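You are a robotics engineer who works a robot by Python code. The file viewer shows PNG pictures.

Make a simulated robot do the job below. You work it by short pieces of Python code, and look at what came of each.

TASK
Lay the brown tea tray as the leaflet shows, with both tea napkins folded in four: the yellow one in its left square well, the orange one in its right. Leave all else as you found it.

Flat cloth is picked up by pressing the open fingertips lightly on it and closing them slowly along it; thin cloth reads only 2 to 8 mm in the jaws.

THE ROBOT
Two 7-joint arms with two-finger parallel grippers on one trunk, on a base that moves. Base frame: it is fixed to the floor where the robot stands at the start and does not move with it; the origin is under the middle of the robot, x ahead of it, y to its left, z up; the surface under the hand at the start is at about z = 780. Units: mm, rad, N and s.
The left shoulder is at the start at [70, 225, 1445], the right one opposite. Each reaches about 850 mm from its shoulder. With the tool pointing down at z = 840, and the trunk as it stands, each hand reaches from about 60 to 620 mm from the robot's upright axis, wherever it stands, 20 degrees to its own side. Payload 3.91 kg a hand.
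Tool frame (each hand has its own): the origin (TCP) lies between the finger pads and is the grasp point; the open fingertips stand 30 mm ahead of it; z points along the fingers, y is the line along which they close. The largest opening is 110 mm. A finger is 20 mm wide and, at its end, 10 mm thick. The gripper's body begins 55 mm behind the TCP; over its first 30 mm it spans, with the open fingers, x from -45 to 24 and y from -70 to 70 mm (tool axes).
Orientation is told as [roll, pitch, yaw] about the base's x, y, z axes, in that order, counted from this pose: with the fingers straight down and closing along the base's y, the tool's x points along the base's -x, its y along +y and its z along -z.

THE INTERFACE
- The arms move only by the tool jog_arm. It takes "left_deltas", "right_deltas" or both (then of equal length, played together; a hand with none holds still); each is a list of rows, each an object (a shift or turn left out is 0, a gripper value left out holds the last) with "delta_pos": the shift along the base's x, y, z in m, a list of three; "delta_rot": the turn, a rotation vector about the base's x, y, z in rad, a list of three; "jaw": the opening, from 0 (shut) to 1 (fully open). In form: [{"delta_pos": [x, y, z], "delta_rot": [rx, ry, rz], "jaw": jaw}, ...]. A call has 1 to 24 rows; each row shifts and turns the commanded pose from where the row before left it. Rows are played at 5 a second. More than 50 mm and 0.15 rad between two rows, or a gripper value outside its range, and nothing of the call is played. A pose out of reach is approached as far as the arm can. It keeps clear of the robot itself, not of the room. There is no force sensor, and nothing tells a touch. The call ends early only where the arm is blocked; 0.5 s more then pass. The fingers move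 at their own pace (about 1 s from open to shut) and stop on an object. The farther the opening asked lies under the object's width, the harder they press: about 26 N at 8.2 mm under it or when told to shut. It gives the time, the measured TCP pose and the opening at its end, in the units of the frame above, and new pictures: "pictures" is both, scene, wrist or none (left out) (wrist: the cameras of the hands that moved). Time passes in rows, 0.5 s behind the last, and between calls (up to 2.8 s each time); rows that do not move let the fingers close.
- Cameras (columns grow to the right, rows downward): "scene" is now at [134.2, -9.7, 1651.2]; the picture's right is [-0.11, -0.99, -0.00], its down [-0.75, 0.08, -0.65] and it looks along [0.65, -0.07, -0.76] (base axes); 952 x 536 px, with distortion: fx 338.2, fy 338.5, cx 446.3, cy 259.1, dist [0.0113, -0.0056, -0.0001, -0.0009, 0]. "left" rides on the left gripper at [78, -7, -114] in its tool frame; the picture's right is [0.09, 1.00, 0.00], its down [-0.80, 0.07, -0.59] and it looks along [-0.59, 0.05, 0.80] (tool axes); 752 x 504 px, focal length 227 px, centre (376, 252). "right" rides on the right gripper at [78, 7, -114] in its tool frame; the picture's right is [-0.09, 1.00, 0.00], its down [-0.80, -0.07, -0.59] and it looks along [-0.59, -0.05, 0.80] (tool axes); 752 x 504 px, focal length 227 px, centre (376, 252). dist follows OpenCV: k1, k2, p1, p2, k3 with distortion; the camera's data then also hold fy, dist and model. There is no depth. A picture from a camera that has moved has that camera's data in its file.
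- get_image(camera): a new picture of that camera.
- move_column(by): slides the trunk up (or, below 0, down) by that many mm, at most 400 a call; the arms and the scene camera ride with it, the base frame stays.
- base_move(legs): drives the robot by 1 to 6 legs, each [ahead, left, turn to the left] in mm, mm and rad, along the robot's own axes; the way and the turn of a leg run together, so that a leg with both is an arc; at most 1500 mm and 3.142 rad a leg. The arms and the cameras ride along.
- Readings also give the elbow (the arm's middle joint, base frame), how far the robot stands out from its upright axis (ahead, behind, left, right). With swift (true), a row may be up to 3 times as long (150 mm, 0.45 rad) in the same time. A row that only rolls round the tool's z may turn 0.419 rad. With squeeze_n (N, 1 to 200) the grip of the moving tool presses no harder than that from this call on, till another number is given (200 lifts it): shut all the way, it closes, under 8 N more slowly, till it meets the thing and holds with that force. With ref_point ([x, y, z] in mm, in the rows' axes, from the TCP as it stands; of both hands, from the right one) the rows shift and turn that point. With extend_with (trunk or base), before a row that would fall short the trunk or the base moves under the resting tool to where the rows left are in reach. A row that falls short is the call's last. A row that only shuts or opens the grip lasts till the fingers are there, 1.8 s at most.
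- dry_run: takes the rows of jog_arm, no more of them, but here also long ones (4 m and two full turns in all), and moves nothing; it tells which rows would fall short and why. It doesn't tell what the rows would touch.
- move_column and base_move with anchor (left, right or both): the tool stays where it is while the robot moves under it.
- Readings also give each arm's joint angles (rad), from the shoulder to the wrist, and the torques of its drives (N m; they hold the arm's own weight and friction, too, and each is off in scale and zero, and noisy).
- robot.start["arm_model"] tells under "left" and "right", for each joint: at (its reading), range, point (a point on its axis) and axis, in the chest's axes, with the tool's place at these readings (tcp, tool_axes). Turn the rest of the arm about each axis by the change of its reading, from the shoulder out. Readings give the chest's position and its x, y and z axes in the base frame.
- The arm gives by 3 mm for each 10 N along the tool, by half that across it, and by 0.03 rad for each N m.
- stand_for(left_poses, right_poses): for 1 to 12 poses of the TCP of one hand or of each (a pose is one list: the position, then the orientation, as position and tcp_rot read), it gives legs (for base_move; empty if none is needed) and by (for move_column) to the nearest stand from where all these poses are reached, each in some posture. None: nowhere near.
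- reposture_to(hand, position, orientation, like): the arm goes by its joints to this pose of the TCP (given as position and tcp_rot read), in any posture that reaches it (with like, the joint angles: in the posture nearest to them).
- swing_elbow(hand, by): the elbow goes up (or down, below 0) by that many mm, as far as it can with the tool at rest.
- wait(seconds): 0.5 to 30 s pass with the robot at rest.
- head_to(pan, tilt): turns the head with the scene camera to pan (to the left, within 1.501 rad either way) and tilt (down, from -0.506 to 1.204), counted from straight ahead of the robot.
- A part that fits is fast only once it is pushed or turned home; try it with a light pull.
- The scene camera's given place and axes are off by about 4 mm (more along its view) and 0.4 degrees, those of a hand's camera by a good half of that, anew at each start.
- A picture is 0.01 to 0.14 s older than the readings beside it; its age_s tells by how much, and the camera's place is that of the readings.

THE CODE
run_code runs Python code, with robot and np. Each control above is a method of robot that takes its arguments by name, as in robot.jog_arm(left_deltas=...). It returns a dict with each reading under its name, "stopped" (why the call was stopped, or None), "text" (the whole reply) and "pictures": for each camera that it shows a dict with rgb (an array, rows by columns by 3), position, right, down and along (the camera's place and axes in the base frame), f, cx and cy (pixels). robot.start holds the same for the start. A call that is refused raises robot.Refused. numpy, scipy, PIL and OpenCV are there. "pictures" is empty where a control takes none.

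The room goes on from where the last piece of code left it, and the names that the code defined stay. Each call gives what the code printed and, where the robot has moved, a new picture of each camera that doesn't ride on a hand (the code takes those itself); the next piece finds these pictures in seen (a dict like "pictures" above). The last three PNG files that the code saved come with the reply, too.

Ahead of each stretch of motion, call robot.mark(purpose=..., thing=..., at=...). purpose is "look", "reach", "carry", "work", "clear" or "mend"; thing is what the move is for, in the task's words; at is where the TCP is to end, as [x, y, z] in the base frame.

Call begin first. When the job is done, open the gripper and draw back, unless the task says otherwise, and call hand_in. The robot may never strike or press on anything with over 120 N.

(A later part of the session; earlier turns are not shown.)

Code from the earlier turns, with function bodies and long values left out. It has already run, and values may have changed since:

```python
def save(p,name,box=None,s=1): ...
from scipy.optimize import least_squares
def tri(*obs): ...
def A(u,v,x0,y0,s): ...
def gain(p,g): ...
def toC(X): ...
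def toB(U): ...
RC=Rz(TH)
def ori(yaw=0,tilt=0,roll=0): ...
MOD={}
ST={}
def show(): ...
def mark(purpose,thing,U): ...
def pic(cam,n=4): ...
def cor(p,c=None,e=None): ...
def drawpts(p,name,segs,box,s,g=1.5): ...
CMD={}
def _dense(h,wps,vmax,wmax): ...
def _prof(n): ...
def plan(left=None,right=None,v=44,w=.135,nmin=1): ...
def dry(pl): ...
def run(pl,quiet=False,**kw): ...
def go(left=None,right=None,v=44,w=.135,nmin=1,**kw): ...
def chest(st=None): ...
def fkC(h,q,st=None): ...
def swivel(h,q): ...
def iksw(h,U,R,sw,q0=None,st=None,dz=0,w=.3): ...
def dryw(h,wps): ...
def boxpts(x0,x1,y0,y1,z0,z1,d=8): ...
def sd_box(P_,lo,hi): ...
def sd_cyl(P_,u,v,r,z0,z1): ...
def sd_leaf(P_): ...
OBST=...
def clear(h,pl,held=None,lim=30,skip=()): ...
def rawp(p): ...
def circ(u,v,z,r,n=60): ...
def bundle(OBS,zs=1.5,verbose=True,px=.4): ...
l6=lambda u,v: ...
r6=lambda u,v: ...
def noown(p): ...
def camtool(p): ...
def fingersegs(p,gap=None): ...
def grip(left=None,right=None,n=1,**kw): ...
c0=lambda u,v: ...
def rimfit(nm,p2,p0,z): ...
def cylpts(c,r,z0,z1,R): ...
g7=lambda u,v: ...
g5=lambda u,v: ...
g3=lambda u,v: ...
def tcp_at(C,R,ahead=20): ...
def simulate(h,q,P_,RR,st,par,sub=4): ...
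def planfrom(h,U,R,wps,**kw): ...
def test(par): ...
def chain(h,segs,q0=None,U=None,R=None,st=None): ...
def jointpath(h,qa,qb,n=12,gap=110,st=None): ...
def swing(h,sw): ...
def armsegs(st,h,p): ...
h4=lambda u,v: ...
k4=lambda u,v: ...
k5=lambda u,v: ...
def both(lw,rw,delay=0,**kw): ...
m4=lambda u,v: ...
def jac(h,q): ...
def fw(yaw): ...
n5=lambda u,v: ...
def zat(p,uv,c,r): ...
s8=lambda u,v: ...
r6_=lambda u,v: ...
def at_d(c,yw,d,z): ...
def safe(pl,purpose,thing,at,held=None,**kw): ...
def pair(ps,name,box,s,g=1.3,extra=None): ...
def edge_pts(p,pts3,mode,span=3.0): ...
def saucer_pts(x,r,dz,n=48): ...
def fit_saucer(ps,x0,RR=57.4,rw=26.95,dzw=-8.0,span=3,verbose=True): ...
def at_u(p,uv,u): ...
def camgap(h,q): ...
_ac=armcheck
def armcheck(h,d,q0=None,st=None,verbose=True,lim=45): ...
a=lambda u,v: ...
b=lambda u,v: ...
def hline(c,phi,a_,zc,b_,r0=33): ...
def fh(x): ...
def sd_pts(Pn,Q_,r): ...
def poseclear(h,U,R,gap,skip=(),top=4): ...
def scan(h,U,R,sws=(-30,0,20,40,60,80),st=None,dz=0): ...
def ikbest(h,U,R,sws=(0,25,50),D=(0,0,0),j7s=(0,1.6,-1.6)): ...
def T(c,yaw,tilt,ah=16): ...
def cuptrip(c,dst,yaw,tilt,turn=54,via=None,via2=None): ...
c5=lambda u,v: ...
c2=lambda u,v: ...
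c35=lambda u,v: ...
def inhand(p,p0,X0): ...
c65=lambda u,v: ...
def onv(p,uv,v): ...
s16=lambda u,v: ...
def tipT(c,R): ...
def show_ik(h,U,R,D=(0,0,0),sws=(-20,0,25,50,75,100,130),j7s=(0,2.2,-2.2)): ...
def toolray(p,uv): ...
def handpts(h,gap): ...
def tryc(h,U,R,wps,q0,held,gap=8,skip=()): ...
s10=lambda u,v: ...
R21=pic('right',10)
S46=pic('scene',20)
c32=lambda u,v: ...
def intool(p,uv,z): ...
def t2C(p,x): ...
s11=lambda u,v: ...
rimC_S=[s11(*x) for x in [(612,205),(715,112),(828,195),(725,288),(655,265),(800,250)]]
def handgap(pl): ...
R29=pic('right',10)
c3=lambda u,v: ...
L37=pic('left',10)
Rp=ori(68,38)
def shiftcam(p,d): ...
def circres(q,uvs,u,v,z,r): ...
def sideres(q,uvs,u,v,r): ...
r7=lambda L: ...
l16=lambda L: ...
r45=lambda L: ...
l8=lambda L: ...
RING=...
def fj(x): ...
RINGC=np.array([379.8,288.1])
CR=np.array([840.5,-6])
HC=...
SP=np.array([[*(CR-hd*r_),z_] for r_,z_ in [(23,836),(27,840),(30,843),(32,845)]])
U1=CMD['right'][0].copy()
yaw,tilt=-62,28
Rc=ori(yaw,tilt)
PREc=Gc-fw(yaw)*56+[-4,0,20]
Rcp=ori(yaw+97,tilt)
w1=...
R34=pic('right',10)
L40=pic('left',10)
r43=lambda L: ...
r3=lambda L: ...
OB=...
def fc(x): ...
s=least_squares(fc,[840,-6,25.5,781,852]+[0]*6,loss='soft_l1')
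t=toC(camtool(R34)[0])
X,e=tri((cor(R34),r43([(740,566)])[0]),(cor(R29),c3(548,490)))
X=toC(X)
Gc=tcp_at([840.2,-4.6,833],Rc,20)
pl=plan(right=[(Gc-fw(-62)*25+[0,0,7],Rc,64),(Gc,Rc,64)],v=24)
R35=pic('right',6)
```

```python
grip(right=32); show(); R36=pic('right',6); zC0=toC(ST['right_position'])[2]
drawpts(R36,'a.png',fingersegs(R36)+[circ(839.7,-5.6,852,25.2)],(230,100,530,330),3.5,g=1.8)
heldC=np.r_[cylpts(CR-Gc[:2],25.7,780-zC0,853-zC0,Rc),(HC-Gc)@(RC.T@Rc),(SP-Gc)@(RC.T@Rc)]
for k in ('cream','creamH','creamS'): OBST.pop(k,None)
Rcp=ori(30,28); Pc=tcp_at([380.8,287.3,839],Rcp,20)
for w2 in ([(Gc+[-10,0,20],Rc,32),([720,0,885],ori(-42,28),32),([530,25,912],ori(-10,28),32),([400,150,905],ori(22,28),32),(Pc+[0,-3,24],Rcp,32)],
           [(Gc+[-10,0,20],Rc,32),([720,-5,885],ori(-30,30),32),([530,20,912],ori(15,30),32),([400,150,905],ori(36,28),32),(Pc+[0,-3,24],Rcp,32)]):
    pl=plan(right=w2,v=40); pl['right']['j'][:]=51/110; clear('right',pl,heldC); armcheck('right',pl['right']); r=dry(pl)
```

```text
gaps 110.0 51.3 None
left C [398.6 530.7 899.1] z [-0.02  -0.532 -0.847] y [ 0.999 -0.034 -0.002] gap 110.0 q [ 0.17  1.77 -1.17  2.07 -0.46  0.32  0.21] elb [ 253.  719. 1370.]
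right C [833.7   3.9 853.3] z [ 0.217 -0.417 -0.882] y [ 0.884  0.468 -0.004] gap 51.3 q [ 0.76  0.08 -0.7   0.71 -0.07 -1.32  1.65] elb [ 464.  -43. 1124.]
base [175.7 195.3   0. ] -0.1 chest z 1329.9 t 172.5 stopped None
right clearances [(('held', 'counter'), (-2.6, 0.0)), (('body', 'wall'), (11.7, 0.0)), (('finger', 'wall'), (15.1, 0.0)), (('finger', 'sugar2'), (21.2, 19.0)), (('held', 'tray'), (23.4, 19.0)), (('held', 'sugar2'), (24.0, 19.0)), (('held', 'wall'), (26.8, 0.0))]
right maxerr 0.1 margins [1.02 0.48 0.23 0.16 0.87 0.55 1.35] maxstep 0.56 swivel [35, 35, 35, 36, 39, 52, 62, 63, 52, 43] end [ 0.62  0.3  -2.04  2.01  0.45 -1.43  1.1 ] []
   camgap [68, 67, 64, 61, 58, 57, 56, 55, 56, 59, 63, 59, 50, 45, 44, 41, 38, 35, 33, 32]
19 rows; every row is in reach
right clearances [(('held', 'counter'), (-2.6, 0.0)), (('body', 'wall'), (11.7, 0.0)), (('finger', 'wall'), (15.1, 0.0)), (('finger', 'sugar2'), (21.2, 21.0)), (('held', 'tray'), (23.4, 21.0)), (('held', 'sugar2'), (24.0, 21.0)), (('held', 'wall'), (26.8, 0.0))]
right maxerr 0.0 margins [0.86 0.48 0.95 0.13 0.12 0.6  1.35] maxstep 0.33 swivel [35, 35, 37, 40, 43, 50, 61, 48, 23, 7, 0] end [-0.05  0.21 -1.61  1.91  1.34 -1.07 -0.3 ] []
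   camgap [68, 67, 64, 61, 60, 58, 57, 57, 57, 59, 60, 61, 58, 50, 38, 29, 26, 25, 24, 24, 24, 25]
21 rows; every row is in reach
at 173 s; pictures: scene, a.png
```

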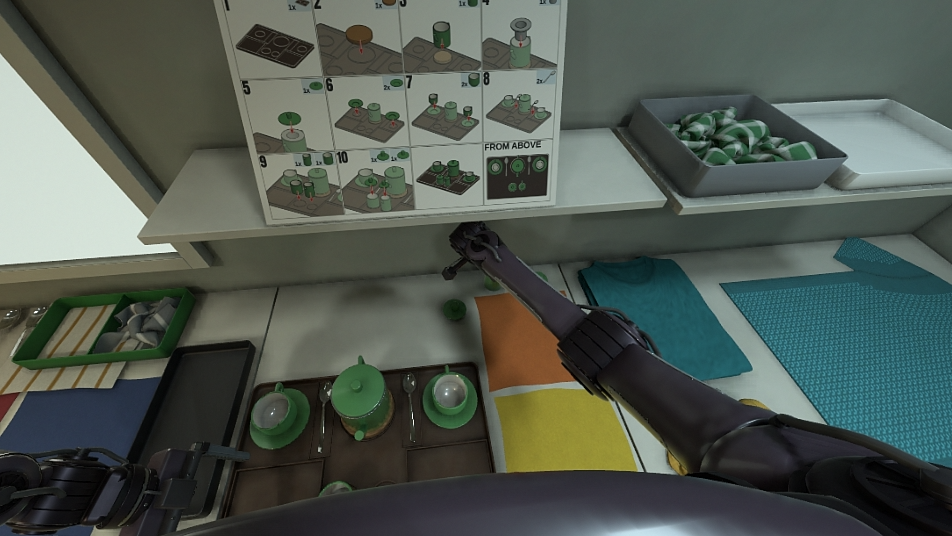

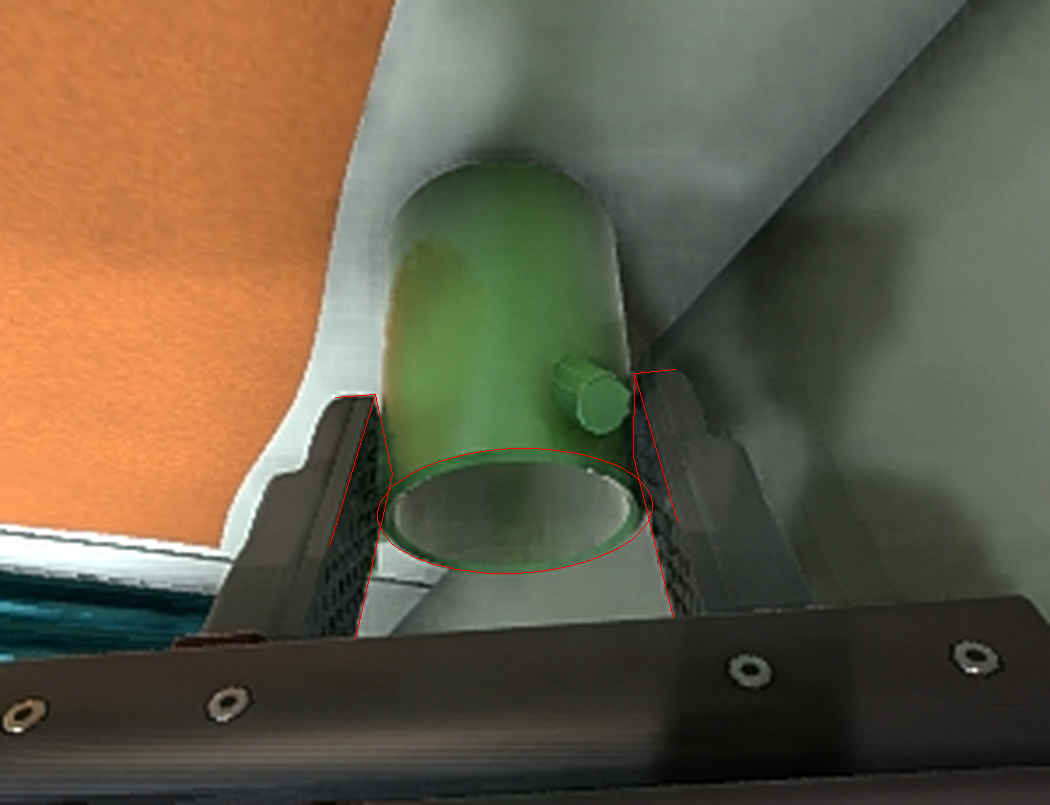

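```python
best=None
for y1,y2,y3 in [(-42,-10,22),(-40,-3,24),(-45,-18,16),(-48,-25,10)]:
    w2=[(Gc+[-10,0,20],Rc,32),([720,0,885],ori(y1,28),32),([530,25,912],ori(y2,28),32),([400,150,905],ori(y3,28),32),(Pc+[0,-3,24],Rcp,32)]
    pl=plan(right=w2,v=36); Q,E,b_=_ac('right',pl['right']); rg=MOD['right']['rng']
    sc=np.abs(np.diff(Q,axis=0)).max()+E.max()+max(0,.15-np.minimum(Q-rg[:,0],rg[:,1]-Q).min())*3
    if best is None or sc<best[0]: best=(sc,pl,(y1,y2,y3))
print(best[0],best[2]); pl=best[1]
safe(pl,'carry','creamer',Pc,held=heldC)
R37=pic('right',10); L41=pic('left',10); S49=pic('scene',10)
cc=inhand(R37,R36,[839.3,-5.8,852]); print(cc, toC(camtool(R37)[0]))
drawpts(R37,'a.png',[circ(*cc,25.4),circ(*cc[:2],cc[2]-66,25.4),circ(*RINGC,789,27.7)],(260,70,500,290),4.5,g=2.5)
drawpts(L41,'b.png',[],(310,200,430,280),10,g=2.2)
```

```text
right maxerr 0.1 margins [1.03 0.48 0.24 0.15 0.88 0.55 1.35] maxstep 0.52 swivel [35, 35, 35, 36, 38, 47, 60, 64, 56, 46, 42] end [ 0.62  0.3  -2.03  2.01  0.44 -1.43  1.1 ] []
right maxerr 0.0 margins [0.98 0.48 0.32 0.15 0.2  0.56 1.35] maxstep 0.39 swivel [35, 34, 35, 36, 37, 44, 55, 51, 46, 47, 37] end [ 0.5   0.23 -2.07  1.95  1.1  -1.4   0.46] []
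right maxerr 0.1 margins [1.08 0.48 0.45 0.16 1.17 0.52 1.07] maxstep 0.50 swivel [35, 34, 35, 35, 37, 46, 61, 62, 53, 46, 44] end [ 0.66  0.3  -1.91  2.02 -0.24 -1.43  1.68] []
right maxerr 0.1 margins [1.11 0.48 0.67 0.18 0.91 0.49 0.84] maxstep 0.37 swivel [35, 34, 35, 35, 37, 44, 55, 53, 47, 45, 45] end [ 0.66  0.27 -1.86  2.   -0.56 -1.43  1.95] []
0.42536375663960757 (-40, -3, 24)
right clearances [(('held', 'counter'), (-2.6, 0.0)), (('body', 'wall'), (11.7, 0.0)), (('held', 'tray'), (23.4, 21.0)), (('finger', 'wall'), (23.5, 0.0)), (('held', 'sugar2'), (24.0, 21.0)), (('finger', 'sugar2'), (26.7, 21.0)), (('held', 'wall'), (26.8, 0.0))]
right maxerr 0.0 margins [0.98 0.48 0.32 0.15 0.2  0.56 1.35] maxstep 0.39 swivel [35, 34, 35, 36, 37, 44, 55, 51, 46, 47, 37] end [ 0.5   0.23 -2.07  1.95  1.1  -1.4   0.46] []
   camgap [68, 67, 64, 61, 59, 57, 56, 55, 55, 56, 58, 59, 52, 38, 25, 18, 16, 12, 9, 8, 8, 9]
21 rows; every row is in reach
err {'right': (array([ 0.2, -0.3,  2.4]), array([-0.08, -0.07, -0.04]))}
left C [398.6 530.8 899.1] z [-0.02  -0.532 -0.847] y [ 0.999 -0.034 -0.002] gap 110.0 q [ 0.17  1.76 -1.17  2.07 -0.47  0.32  0.21] elb [ 252.  718. 1370.]
right C [372.8 279.3 883.1] z [ 0.408  0.233 -0.883] y [-0.499  0.866 -0.002] gap 51.3 q [ 0.56  0.23 -2.11  1.96  1.02 -1.43  0.59] elb [ 396.  -81. 1072.]
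base [175.7 195.3   0. ] -0.1 chest z 1331.4 t 177.1 stopped None
[380.80242854 282.19232235 881.45875596] [373.30102457 277.54295652 883.67664385]
at 177 s; pictures: scene, a.png, b.png
```

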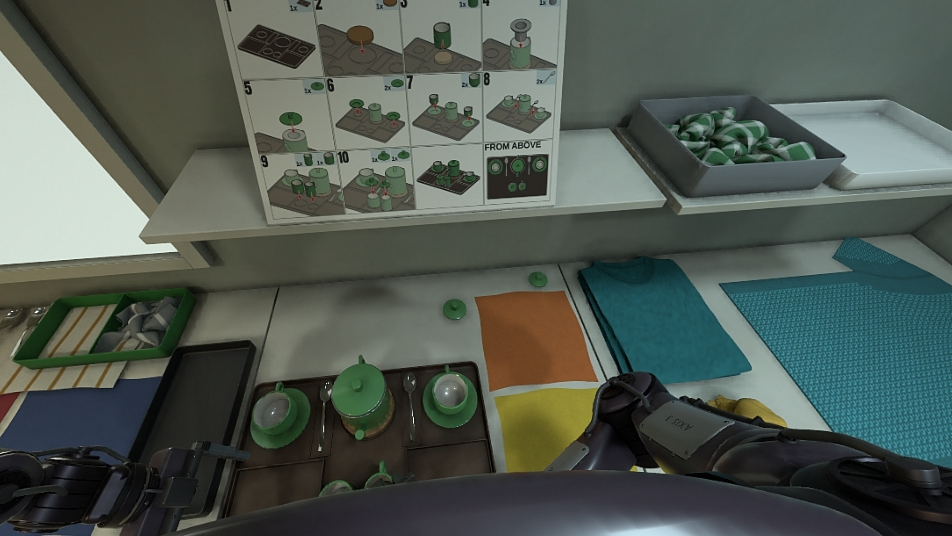

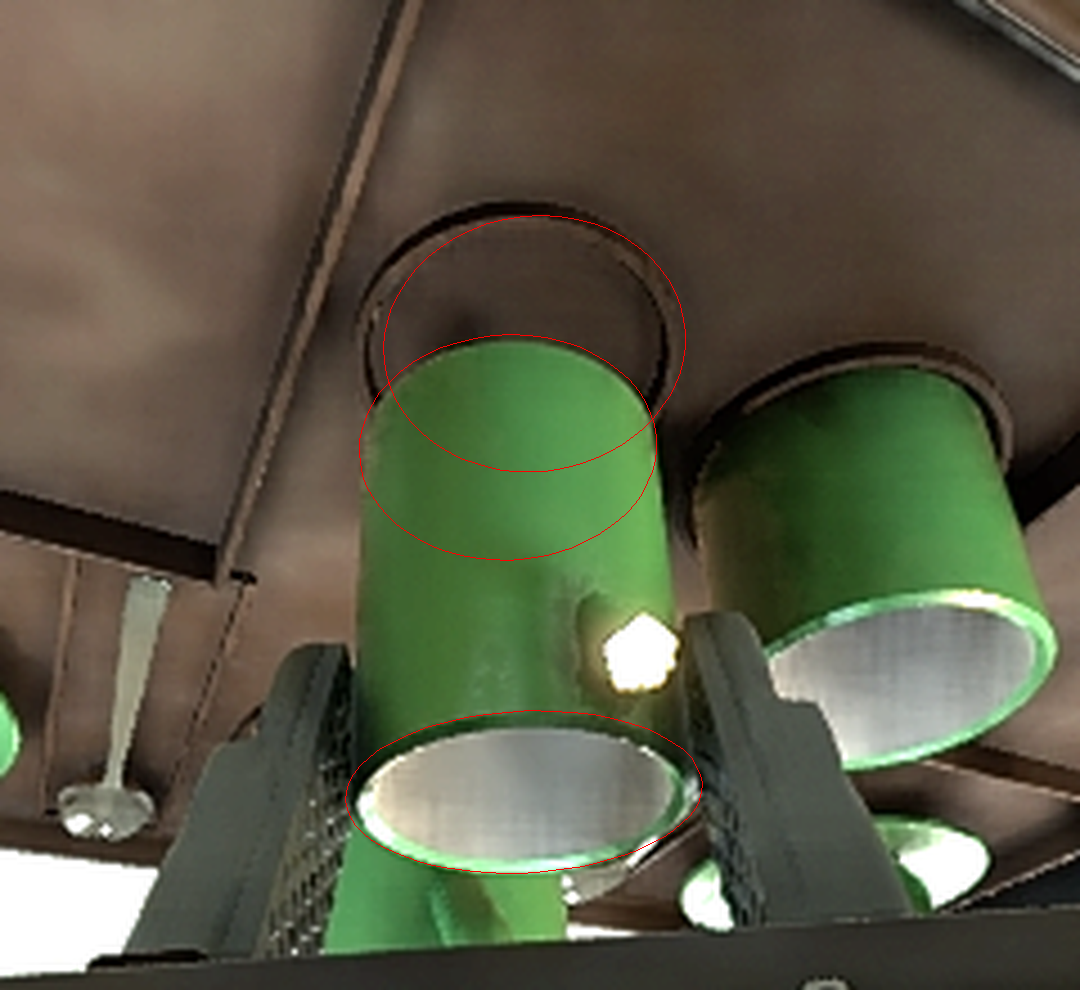

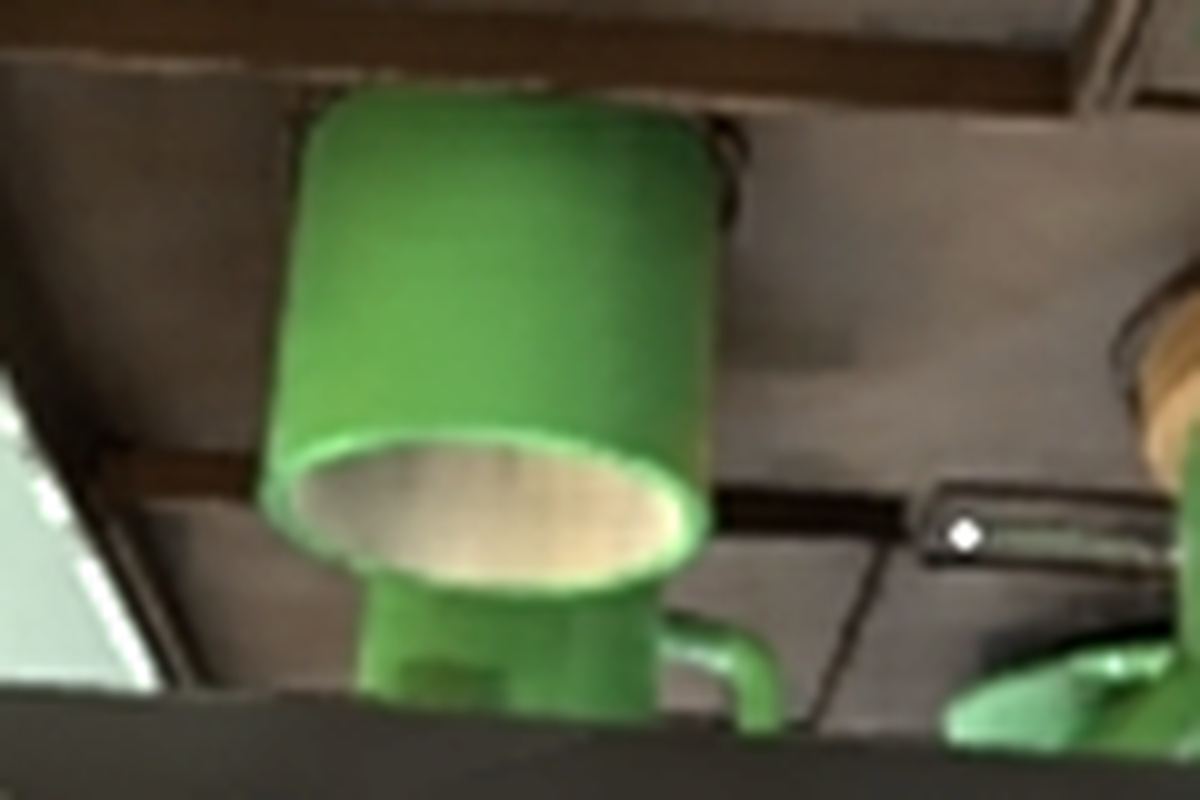

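```python
q45=lambda L:[A(*x,260,70,4.5) for x in L]; l10=lambda L:[A(*x,310,200,10) for x in L]
def fk_(x):
    cu_,cv,bu,bv,z0,z1,su,sv,zs,rb=x[:10]; q=shiftcam(R37,[0,0,x[10]]); res=[]
    res+=circres(q,q45([(525,207),(450,220),(395,258),(368,300),(600,222),(650,258)]),cu_,cv,787.5,29.9)+circres(q,q45([(368,350),(375,385),(665,330),(657,385)]),cu_,cv,787.5,27.7)
    res+=circres(q,q45([(880,349),(800,367),(740,398),(950,358),(995,392)]),su,sv,787.5,34.7)
    res+=sideres(q,q45([(363,480),(358,600),(655,440),(672,600)]),bu,bv,rb)+circres(q,q45([(515,338),(430,362),(600,358)]),bu,bv,z0,rb)+circres(q,q45([(349,798),(700,785),(535,712),(520,874)]),bu,bv,z1,rb)
    res+=[(np.hypot(su-cu_,sv-cv)-76.7)*1.0,(rb-25.5)*2,x[10]*.15,zs-841]
    return res
s=least_squares(fk_,[381,286,381,282,815,881,381,363,841,25.5,0],loss='soft_l1'); J=s.jac; C_=np.linalg.inv(J.T@J)*.25
print(np.round(s.x,1).tolist(),np.sqrt(np.mean(s.fun**2)),'sd of offset',[np.sqrt(C_[i,i]+C_[i+2,i+2]-2*C_[i,i+2]).round(1) for i in (0,1)])
print('left view: creamer sides',[ (sideres(cor(L41),l10([w]),380.8,283,25.6)[0]) for w in [(360,640),(660,640)]], 'ring',circres(cor(L37),RING['L']['ci']+RING['L']['co'],379,288.8,788,28.8))
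drawpts(S49,'a.png',[circ(*cc,25.4),toB(np.array([[cc[0]+r_,cc[1],cc[2]-12] for r_ in (26,47)]))],(355,450,415,495),16,g=1.8)
```

```text
[382.7, 286.2, 383.8, 283.9, 812.7, 880.2, 383.9, 363.0, 841.0, 25.5, 0.4] 0.3178053175287361 sd of offset [np.float64(1.4), np.float64(0.7)]
left view: creamer sides [np.float64(0.4848153285751242), np.float64(-0.13763628288921545)] ring [np.float64(-0.05631017588751611), np.float64(-0.07313892934888523), np.float64(-0.5195172918586832), np.float64(-0.7257060932290054), np.float64(-0.87380615003813), np.float64(0.901371763557741), np.float64(0.4697712817066864), np.float64(0.22443548941086244), np.float64(0.33705688192213246), np.float64(0.33326751730383275), np.float64(0.4201493921698228)]
at 177 s; pictures: a.png
```

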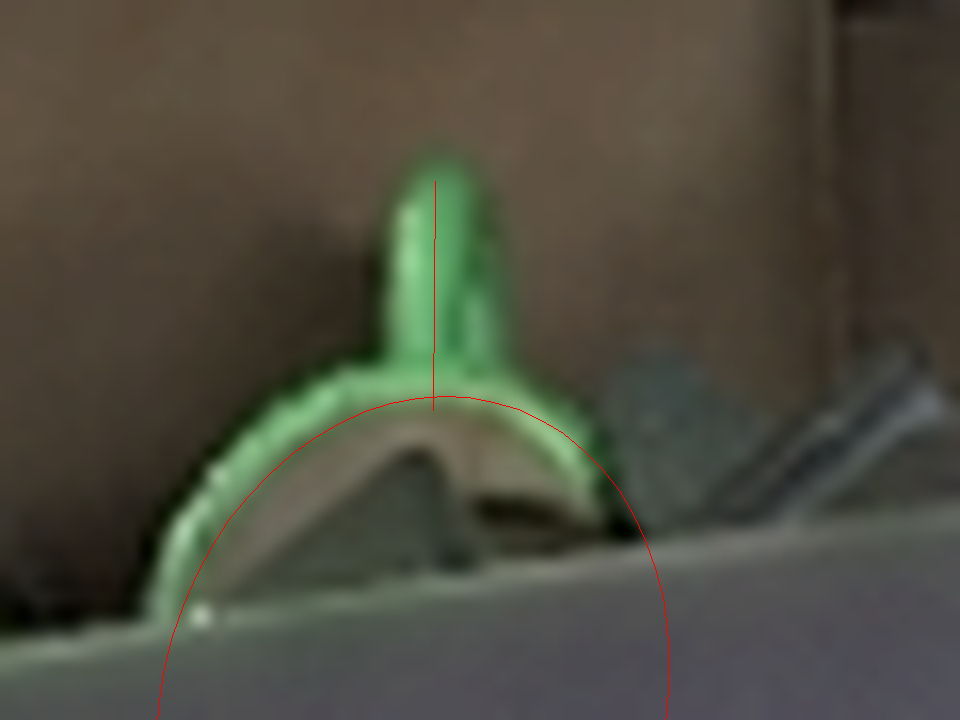

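```python
H=CMD['right'][0].copy(); Pn=np.array([H[0]-.4,H[1]+2.4,857.0])
pl=plan(right=[(Pn+[0,0,11],Rcp,32),(Pn,Rcp,32)],v=10,nmin=3); safe(pl,'carry','creamer',Pn,held=heldC)
R38=pic('right',10)
save(gain(R38,3.0),'a.png',(310,105,500,215),7)
```

```text
right clearances [(('held', 'tray'), (-0.3, 4.0)), (('held', 'counter'), (3.7, 4.0)), (('finger', 'sugar2'), (18.3, 2.9)), (('held', 'sugar2'), (21.6, 4.0))]
right maxerr 0.0 margins [1.58 0.63 0.46 0.55 0.45 0.58 2.41] maxstep 0.06 swivel [39, 35, 33, 31, 31] end [ 0.42  0.28 -1.99  1.89  0.91 -1.31  0.56] []
   camgap [7, 10, 11, 12, 13]
4 rows; every row is in reach
err {'right': (array([-1.1, -1.5,  0.8]), array([-0.08, -0.27, -0.04]))}
left C [398.3 530.5 899.4] z [-0.02  -0.532 -0.847] y [ 0.999 -0.034 -0.002] gap 110.0 q [ 0.17  1.76 -1.17  2.06 -0.47  0.32  0.21] elb [ 252.  718. 1370.]
right C [371.2 280.5 857.8] z [ 0.411  0.233 -0.881] y [-0.499  0.866 -0.004] gap 51.3 q [ 0.47  0.25 -2.05  1.89  0.96 -1.34  0.58] elb [ 373.  -87. 1063.]
base [175.7 195.3   0. ] -0.1 chest z 1330.0 t 178.2 stopped None
at 178 s; pictures: scene, a.png
```

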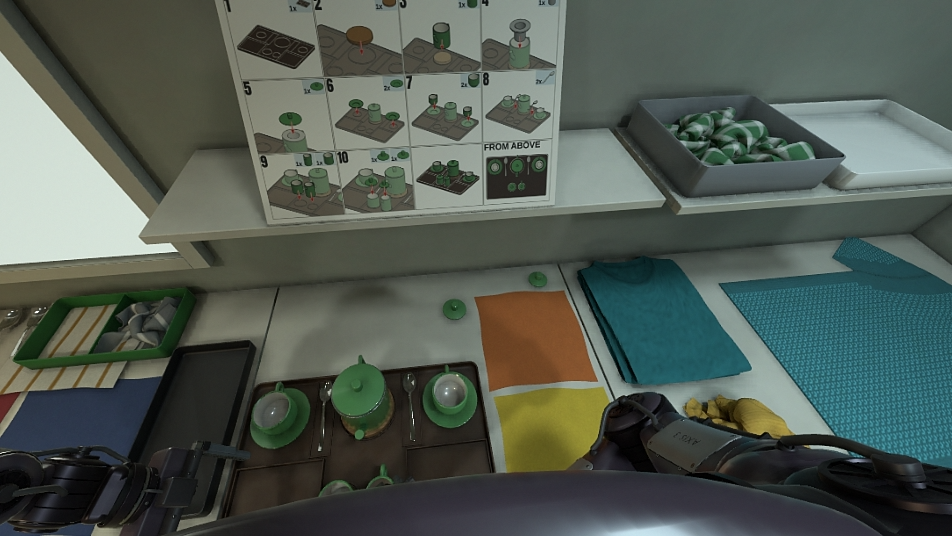

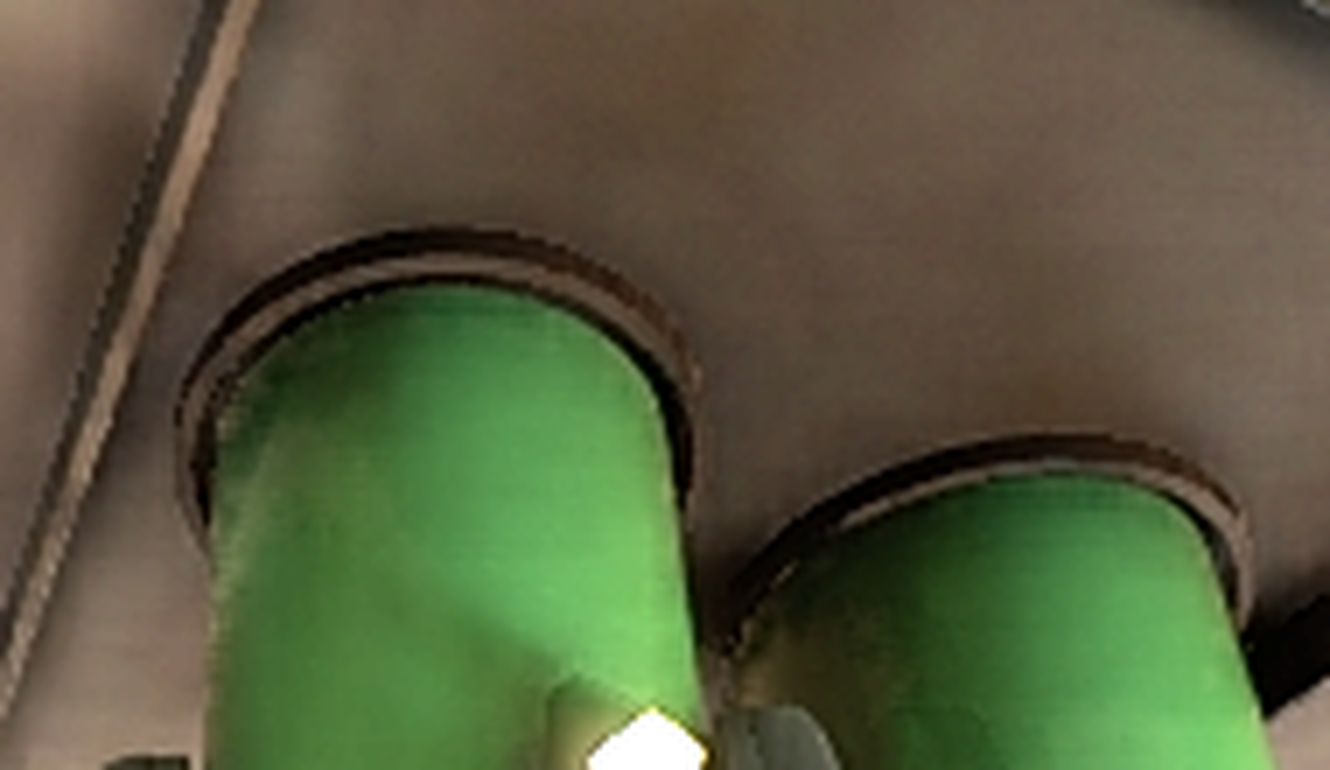

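```python
go(right=[(Pn+[0,0,-1.6],Rcp,32)])
CR2=np.array([381.3,287.2]); HC2=np.array([[CR2[0]+r_,CR2[1],z_+6] for r_,z_ in [(27,840),(33,840),(39,839),(43,835),(44,828),(44,820),(43,813),(39,809),(33,808),(27,808)]]); SP2=np.array([[CR2[0]-r_,CR2[1],z_+6] for r_,z_ in [(23,836),(27,840),(30,843),(32,845)]])
OBST['cream2']=lambda P_:sd_cyl(P_,*CR2,25.7,786,858); OBST['cream2H']=lambda P_:np.minimum(sd_pts(P_,HC2,3.5),sd_pts(P_,SP2,6))
OBST['lidC']=lambda P_:np.minimum(sd_cyl(P_,834.5,-132.5,27,780,791),sd_cyl(P_,834.5,-132.5,8.5,780,808))
OBST['lidS']=lambda P_:np.minimum(sd_cyl(P_,765.5,109.6,31,780,791),sd_cyl(P_,765.5,109.6,8.5,780,808))
TL=30
def knobT(c,zs,R):
    "TCP for a knob at c on a lid whose top is at zs: lowest fingertip corner 2.5 mm over the lid, 4 mm behind the knob's axis"
    M=RC.T@R; f=M[:,2].copy(); f[2]=0; f/=np.linalg.norm(f); return tipT([c[0]-4*f[0],c[1]-4*f[1],zs+2.5],R)
Rl=ori(12,TL); Gl=knobT([765.5,109.6],791,Rl); PREl=Gl-(RC.T@Rl)[:,2]*42; print(Gl)
U1=CMD['right'][0].copy()
w1=[(U1+[-4,-4,45],Rcp,64),([410,160,908],ori(26,30),55),([530,50,905],ori(18,30),45),([660,62,885],ori(14,30),38),(PREl,Rl,36)]
old=CMD['right'][2]; CMD['right'][2]=64/110; pl=plan(right=w1); CMD['right'][2]=old; clear('right',pl,lim=25); q=chain('right',[w1,[(Gl,Rl,36)]]); dry(pl)
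save(gain(R21,1.5),'a.png',(235,185,325,265),12); save(gain(R34,1.5),'b.png',(320,232,365,275),20)
```

```text
err {'right': (array([-1. , -1.4,  2.4]), array([-0.11, -0.22, -0.15]))}
left C [398.4 530.7 899.1] z [-0.02  -0.532 -0.847] y [ 0.999 -0.034 -0.002] gap 110.0 q [ 0.17  1.76 -1.17  2.06 -0.47  0.32  0.21] elb [ 252.  718. 1370.]
right C [371.3 280.6 857.8] z [ 0.411  0.232 -0.882] y [-0.498  0.867 -0.004] gap 51.3 q [ 0.47  0.25 -2.05  1.89  0.96 -1.34  0.58] elb [ 375.  -84. 1067.]
base [175.7 195.3   0. ] -0.1 chest z 1330.0 t 178.4 stopped None
[754.47357816 107.25626169 825.09678752]
right clearances [(('finger', 'sugar2'), (5.7, 0.0)), (('finger', 'cream2'), (5.7, 1.0)), (('finger', 'cream2H'), (11.5, 0.0))]
right maxerr 0.1 margins [1.47 0.61 0.33 0.18 0.35 0.53 1.43] maxstep 0.42 swivel [33, 42, 50, 48, 68, 71, 67, 63] end [ 0.65  0.53 -1.08  1.46 -0.63 -0.83  1.47] []
   camgap [12, 11, 4, 5, 10, 17, 27, 44, 61, 72, 77, 79, 79, 77, 76, 76]
right maxerr 0.0 margins [1.8  0.85 1.42 1.06 0.84 1.18 1.53] maxstep 0.19 swivel [63, 64] end [ 0.68  0.45 -1.15  1.26 -0.52 -0.74  1.39] []
   camgap [76, 75]
15 rows; every row is in reach
at 178 s; pictures: scene, a.png, b.png
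```

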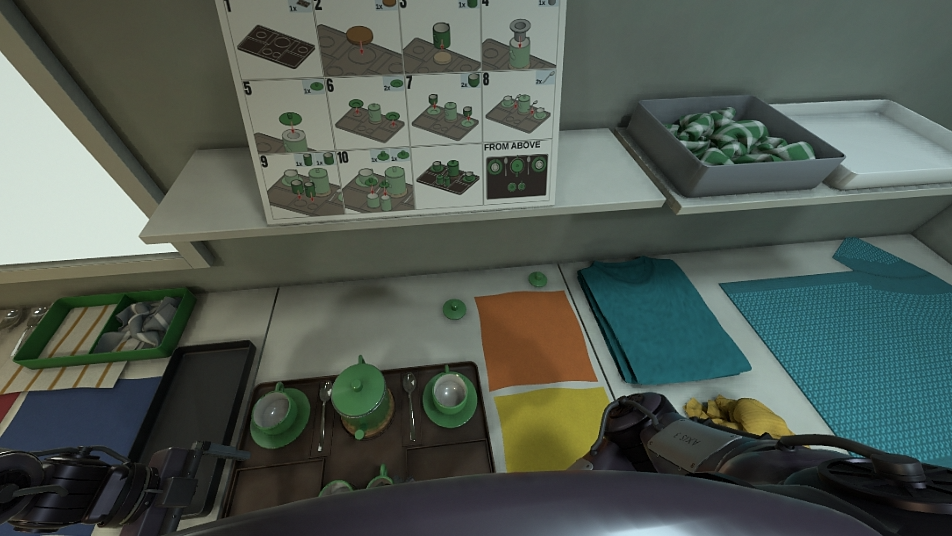

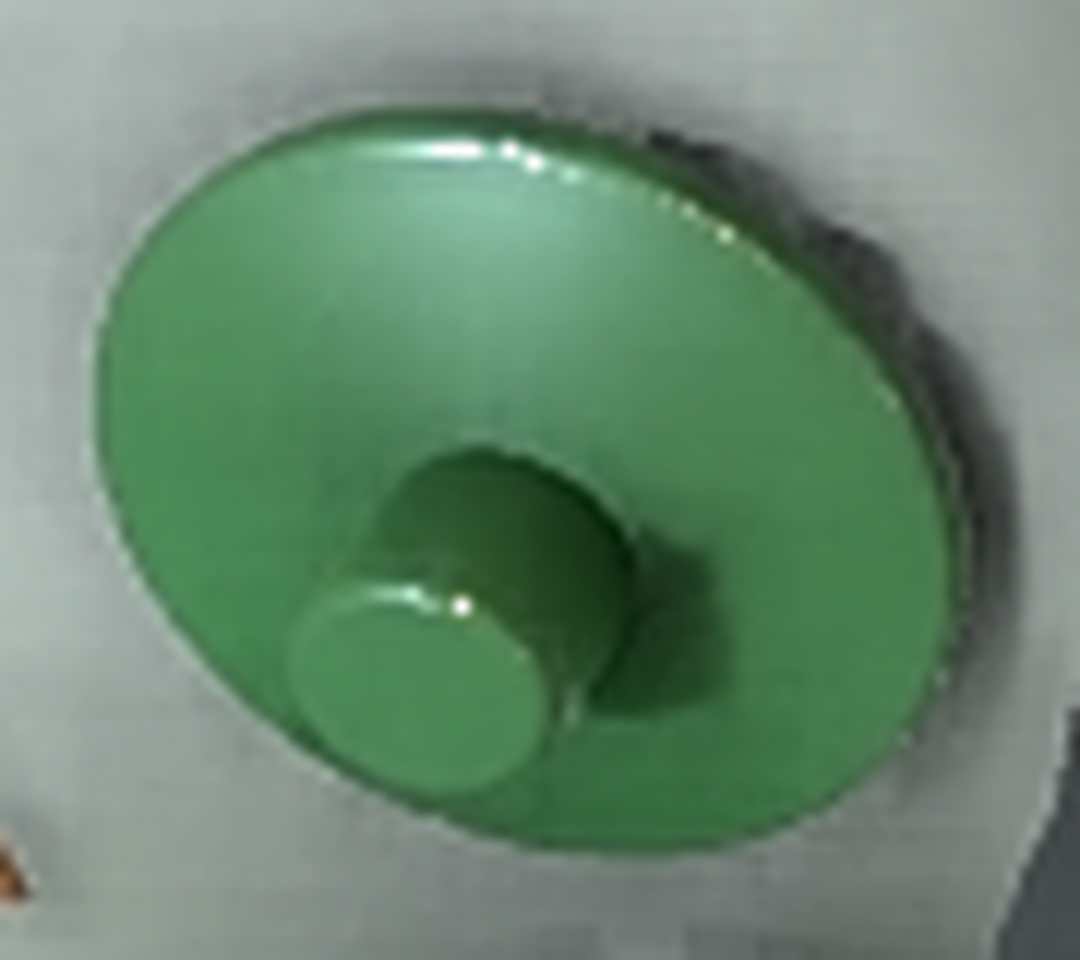

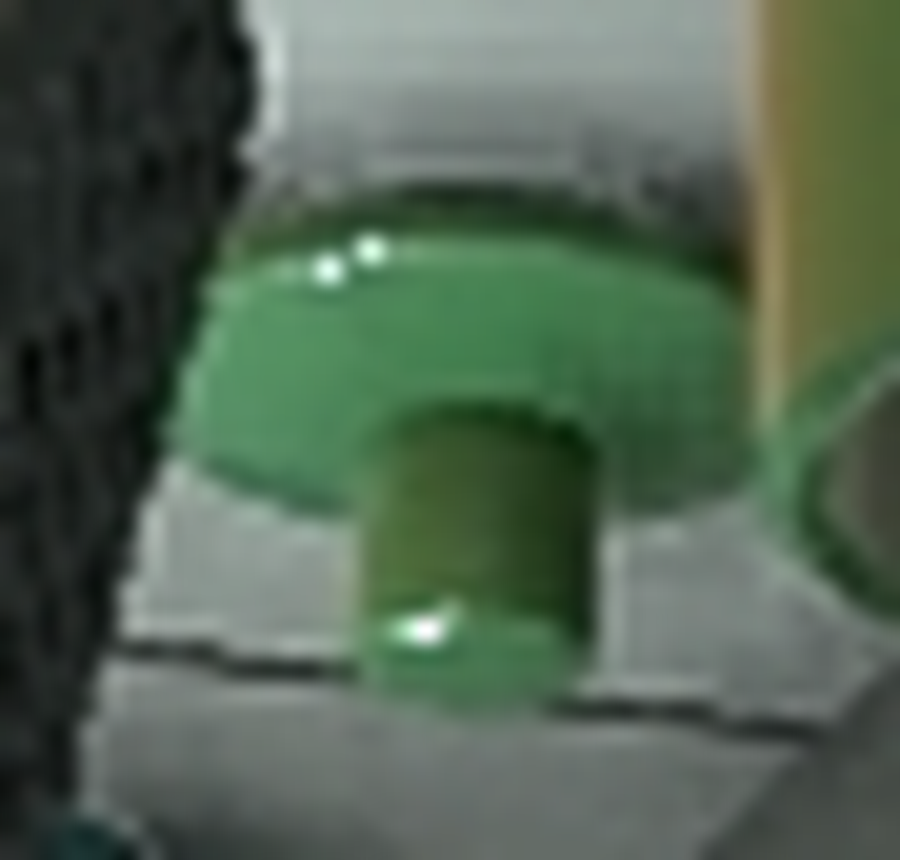

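```python
mark('clear','creamer',U1+[-4,-4,45]); go(right=[(U1+[0,0,2],Rcp,63)],quiet=True)
if ST['right_finger_gap']<60: grip(right=63)
w1=[(U1+[-3,-2,48],Rcp,63),([410,160,908],ori(26,30),55),([530,50,905],ori(18,30),45),([660,62,885],ori(14,30),38),(PREl,Rl,36)]
pl=plan(right=w1,v=40); safe(pl,'reach','sugar bowl lid',Gl)
R39=pic('right',10); L42=pic('left',10); S50=pic('scene',10)
drawpts(R39,'a.png',fingersegs(R39)+[circ(765.5,109.6,789,31),circ(765.5,109.6,808,8.5),circ(765.5,109.6,791,8.5)],(290,120,470,280),6,g=1.8)
drawpts(L42,'b.png',[],(310,200,430,280),8,g=2.2)
```

```text
right clearances [(('finger', 'cream2'), (5.2, 1.3)), (('finger', 'sugar2'), (6.1, 0.0)), (('finger', 'cream2H'), (11.3, 0.0))]
right maxerr 0.1 margins [1.49 0.62 0.31 0.17 0.34 0.52 1.41] maxstep 0.36 swivel [33, 41, 51, 47, 59, 72, 71, 68, 64] end [ 0.66  0.54 -1.1   1.46 -0.63 -0.82  1.49] []
   camgap [12, 11, 5, 4, 7, 13, 20, 30, 45, 60, 71, 77, 79, 80, 79, 78, 77, 77]
17 rows; every row is in reach
err {'right': (array([-2.7,  1.3,  2.8]), array([-0.13, -0.11, -0.  ]))}
left C [398.6 530.8 899.1] z [-0.02  -0.532 -0.847] y [ 0.999 -0.034 -0.002] gap 110.0 q [ 0.17  1.76 -1.17  2.06 -0.46  0.32  0.21] elb [ 251.  720. 1369.]
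right C [731.2 104.2 864.3] z [ 0.491  0.102 -0.865] y [-0.208  0.978 -0.003] gap 36.3 q [ 0.68  0.56 -1.15  1.49 -0.63 -0.83  1.54] elb [ 419. -172. 1135.]
base [175.7 195.3   0. ] -0.1 chest z 1331.2 t 183.5 stopped None
at 184 s; pictures: scene, a.png, b.png
```

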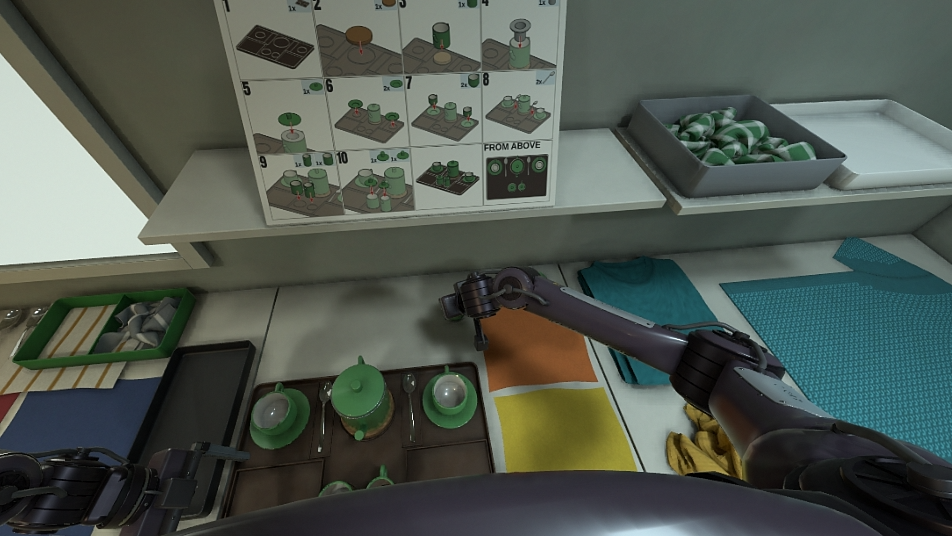

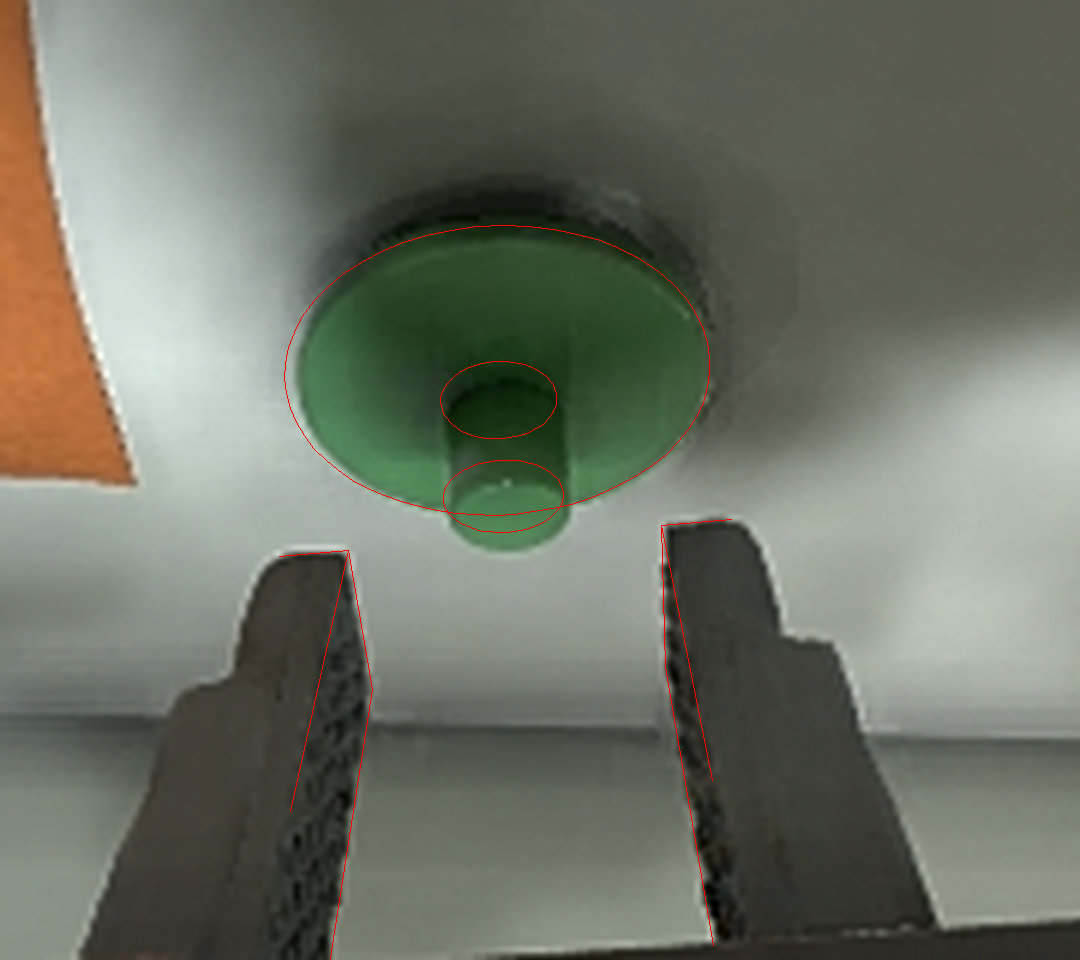

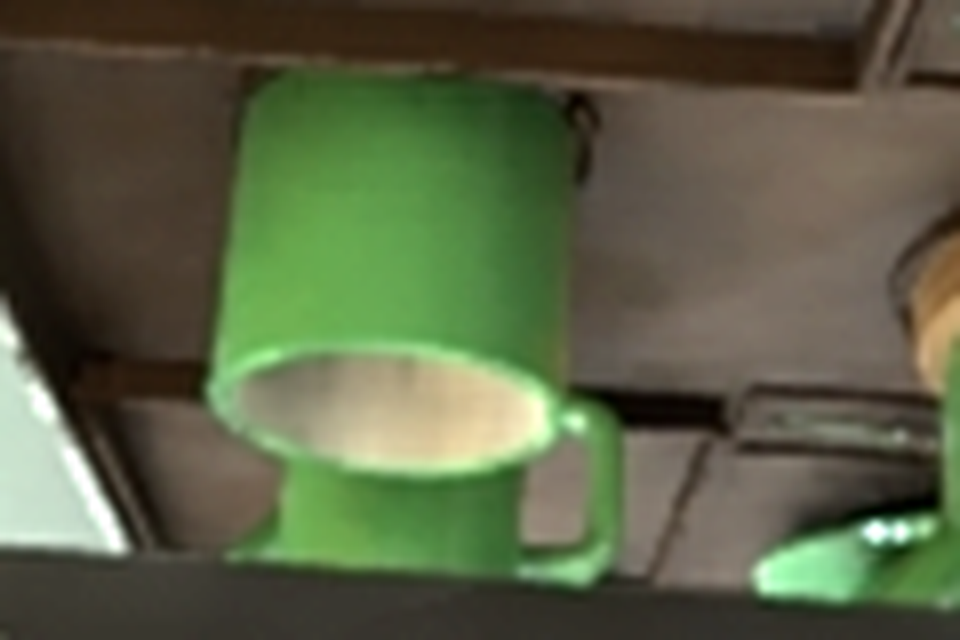

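```python
p6=lambda L:[A(*x,290,120,6) for x in L]; p12=lambda L:[A(*x,235,185,12) for x in L]
OB=[(R39,dict(edge=p6([(298,372),(713,362),(400,503),(620,488),(340,460),(685,430)]),side=p6([(447,430),(565,420),(449,515),(571,510)]),base=p6([(505,378),(465,390),(548,388)]),top=p6([(510,552),(470,541),(550,538)]))),
    (R21,dict(edge=p12([(96,380),(170,610),(330,765),(640,856),(880,765),(972,560)]),side=p12([(345,570),(595,700)]),base=p12([(480,446),(575,475),(636,570)]),top=p12([(285,665),(440,796),(340,750)])))]
def fl(x):
    u,v,re,ze,rk,zb,zt=x[:7]; res=[]
    for i,(p,b_) in enumerate(OB):
        d=x[7+3*i:10+3*i]; q=shiftcam(p,d)
        res+=circres(q,b_['edge'],u,v,ze,re)+sideres(q,b_['side'],u,v,rk)+circres(q,b_['base'],u,v,zb,rk)+circres(q,b_['top'],u,v,zt,rk-.4)+list(np.array(d)*.3)
    return res
s=least_squares(fl,[765.5,110,30.5,788,8.5,793,811]+[0]*6,loss='soft_l1'); print(np.round(s.x,1).tolist(),np.sqrt(np.mean(s.fun**2)))
print(toC(camtool(R39)[0]),CMD['right'][0])
```

```text
[767.4, 111.1, 30.6, 787.0, 8.8, 791.9, 809.4, -0.4, 0.3, -0.3, 0.4, -0.3, 0.3] 0.36352597337455833
[731.37071128 103.77268411 864.49228211] [733.93247854 102.89011618 861.46985448]
at 184 s; pictures: none, as the robot has not moved
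```

```python
Gl=knobT([767.4,111.1],792,Rl)+[1.2,-.4,-.8]
OBST['lidS']=lambda P_:np.minimum(sd_cyl(P_,767.4,111.1,31,780,791),sd_cyl(P_,767.4,111.1,8.8,780,809))
pl=plan(right=[(Gl,Rl,34)],v=20,nmin=3); safe(pl,'reach','sugar bowl lid',Gl)
grip(right=0); show(); R40=pic('right',8); zL0=toC(ST['right_position'])[2]
drawpts(R40,'a.png',fingersegs(R40)+[circ(767.4,111.1,787,30.6),circ(767.4,111.1,809.4,8.5)],(290,120,470,280),6,g=1.8)
```

```text
right clearances [(('finger', 'lidS'), (3.3, 4.0)), (('finger', 'counter'), (14.3, 4.0))]
right maxerr 0.0 margins [1.84 0.85 1.36 1.02 0.84 1.18 1.47] maxstep 0.07 swivel [66, 66, 67, 67, 67] end [ 0.72  0.45 -1.2   1.25 -0.52 -0.72  1.44] []
   camgap [79, 78, 78, 78, 78]
4 rows; every row is in reach
err {'right': (array([-1.8, -0.7,  2.7]), array([-0.35, -0.04, -0.12]))}
left C [398.6 530.8 899.2] z [-0.02  -0.532 -0.847] y [ 0.999 -0.034 -0.002] gap 110.0 q [ 0.17  1.77 -1.17  2.07 -0.46  0.32  0.21] elb [ 251.  720. 1369.]
right C [755.7 107.7 828. ] z [ 0.49   0.098 -0.866] y [-0.206  0.979 -0.006] gap 34.3 q [ 0.72  0.47 -1.22  1.29 -0.53 -0.74  1.47] elb [ 438. -150. 1128.]
base [175.7 195.3   0. ] -0.1 chest z 1330.0 t 185.2 stopped None
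gaps 110.0 16.4 None
left C [398.6 530.7 899.1] z [-0.02  -0.532 -0.847] y [ 0.999 -0.034 -0.002] gap 110.0 q [ 0.17  1.77 -1.17  2.07 -0.46  0.32  0.21] elb [ 251.  720. 1369.]
right C [755.6 107.7 828.2] z [ 0.489  0.098 -0.867] y [-0.206  0.979 -0.006] gap 16.4 q [ 0.72  0.47 -1.22  1.29 -0.54 -0.74  1.47] elb [ 438. -150. 1128.]
base [175.7 195.3   0. ] -0.1 chest z 1330.0 t 186.2 stopped None
at 186 s; pictures: scene, a.png
```

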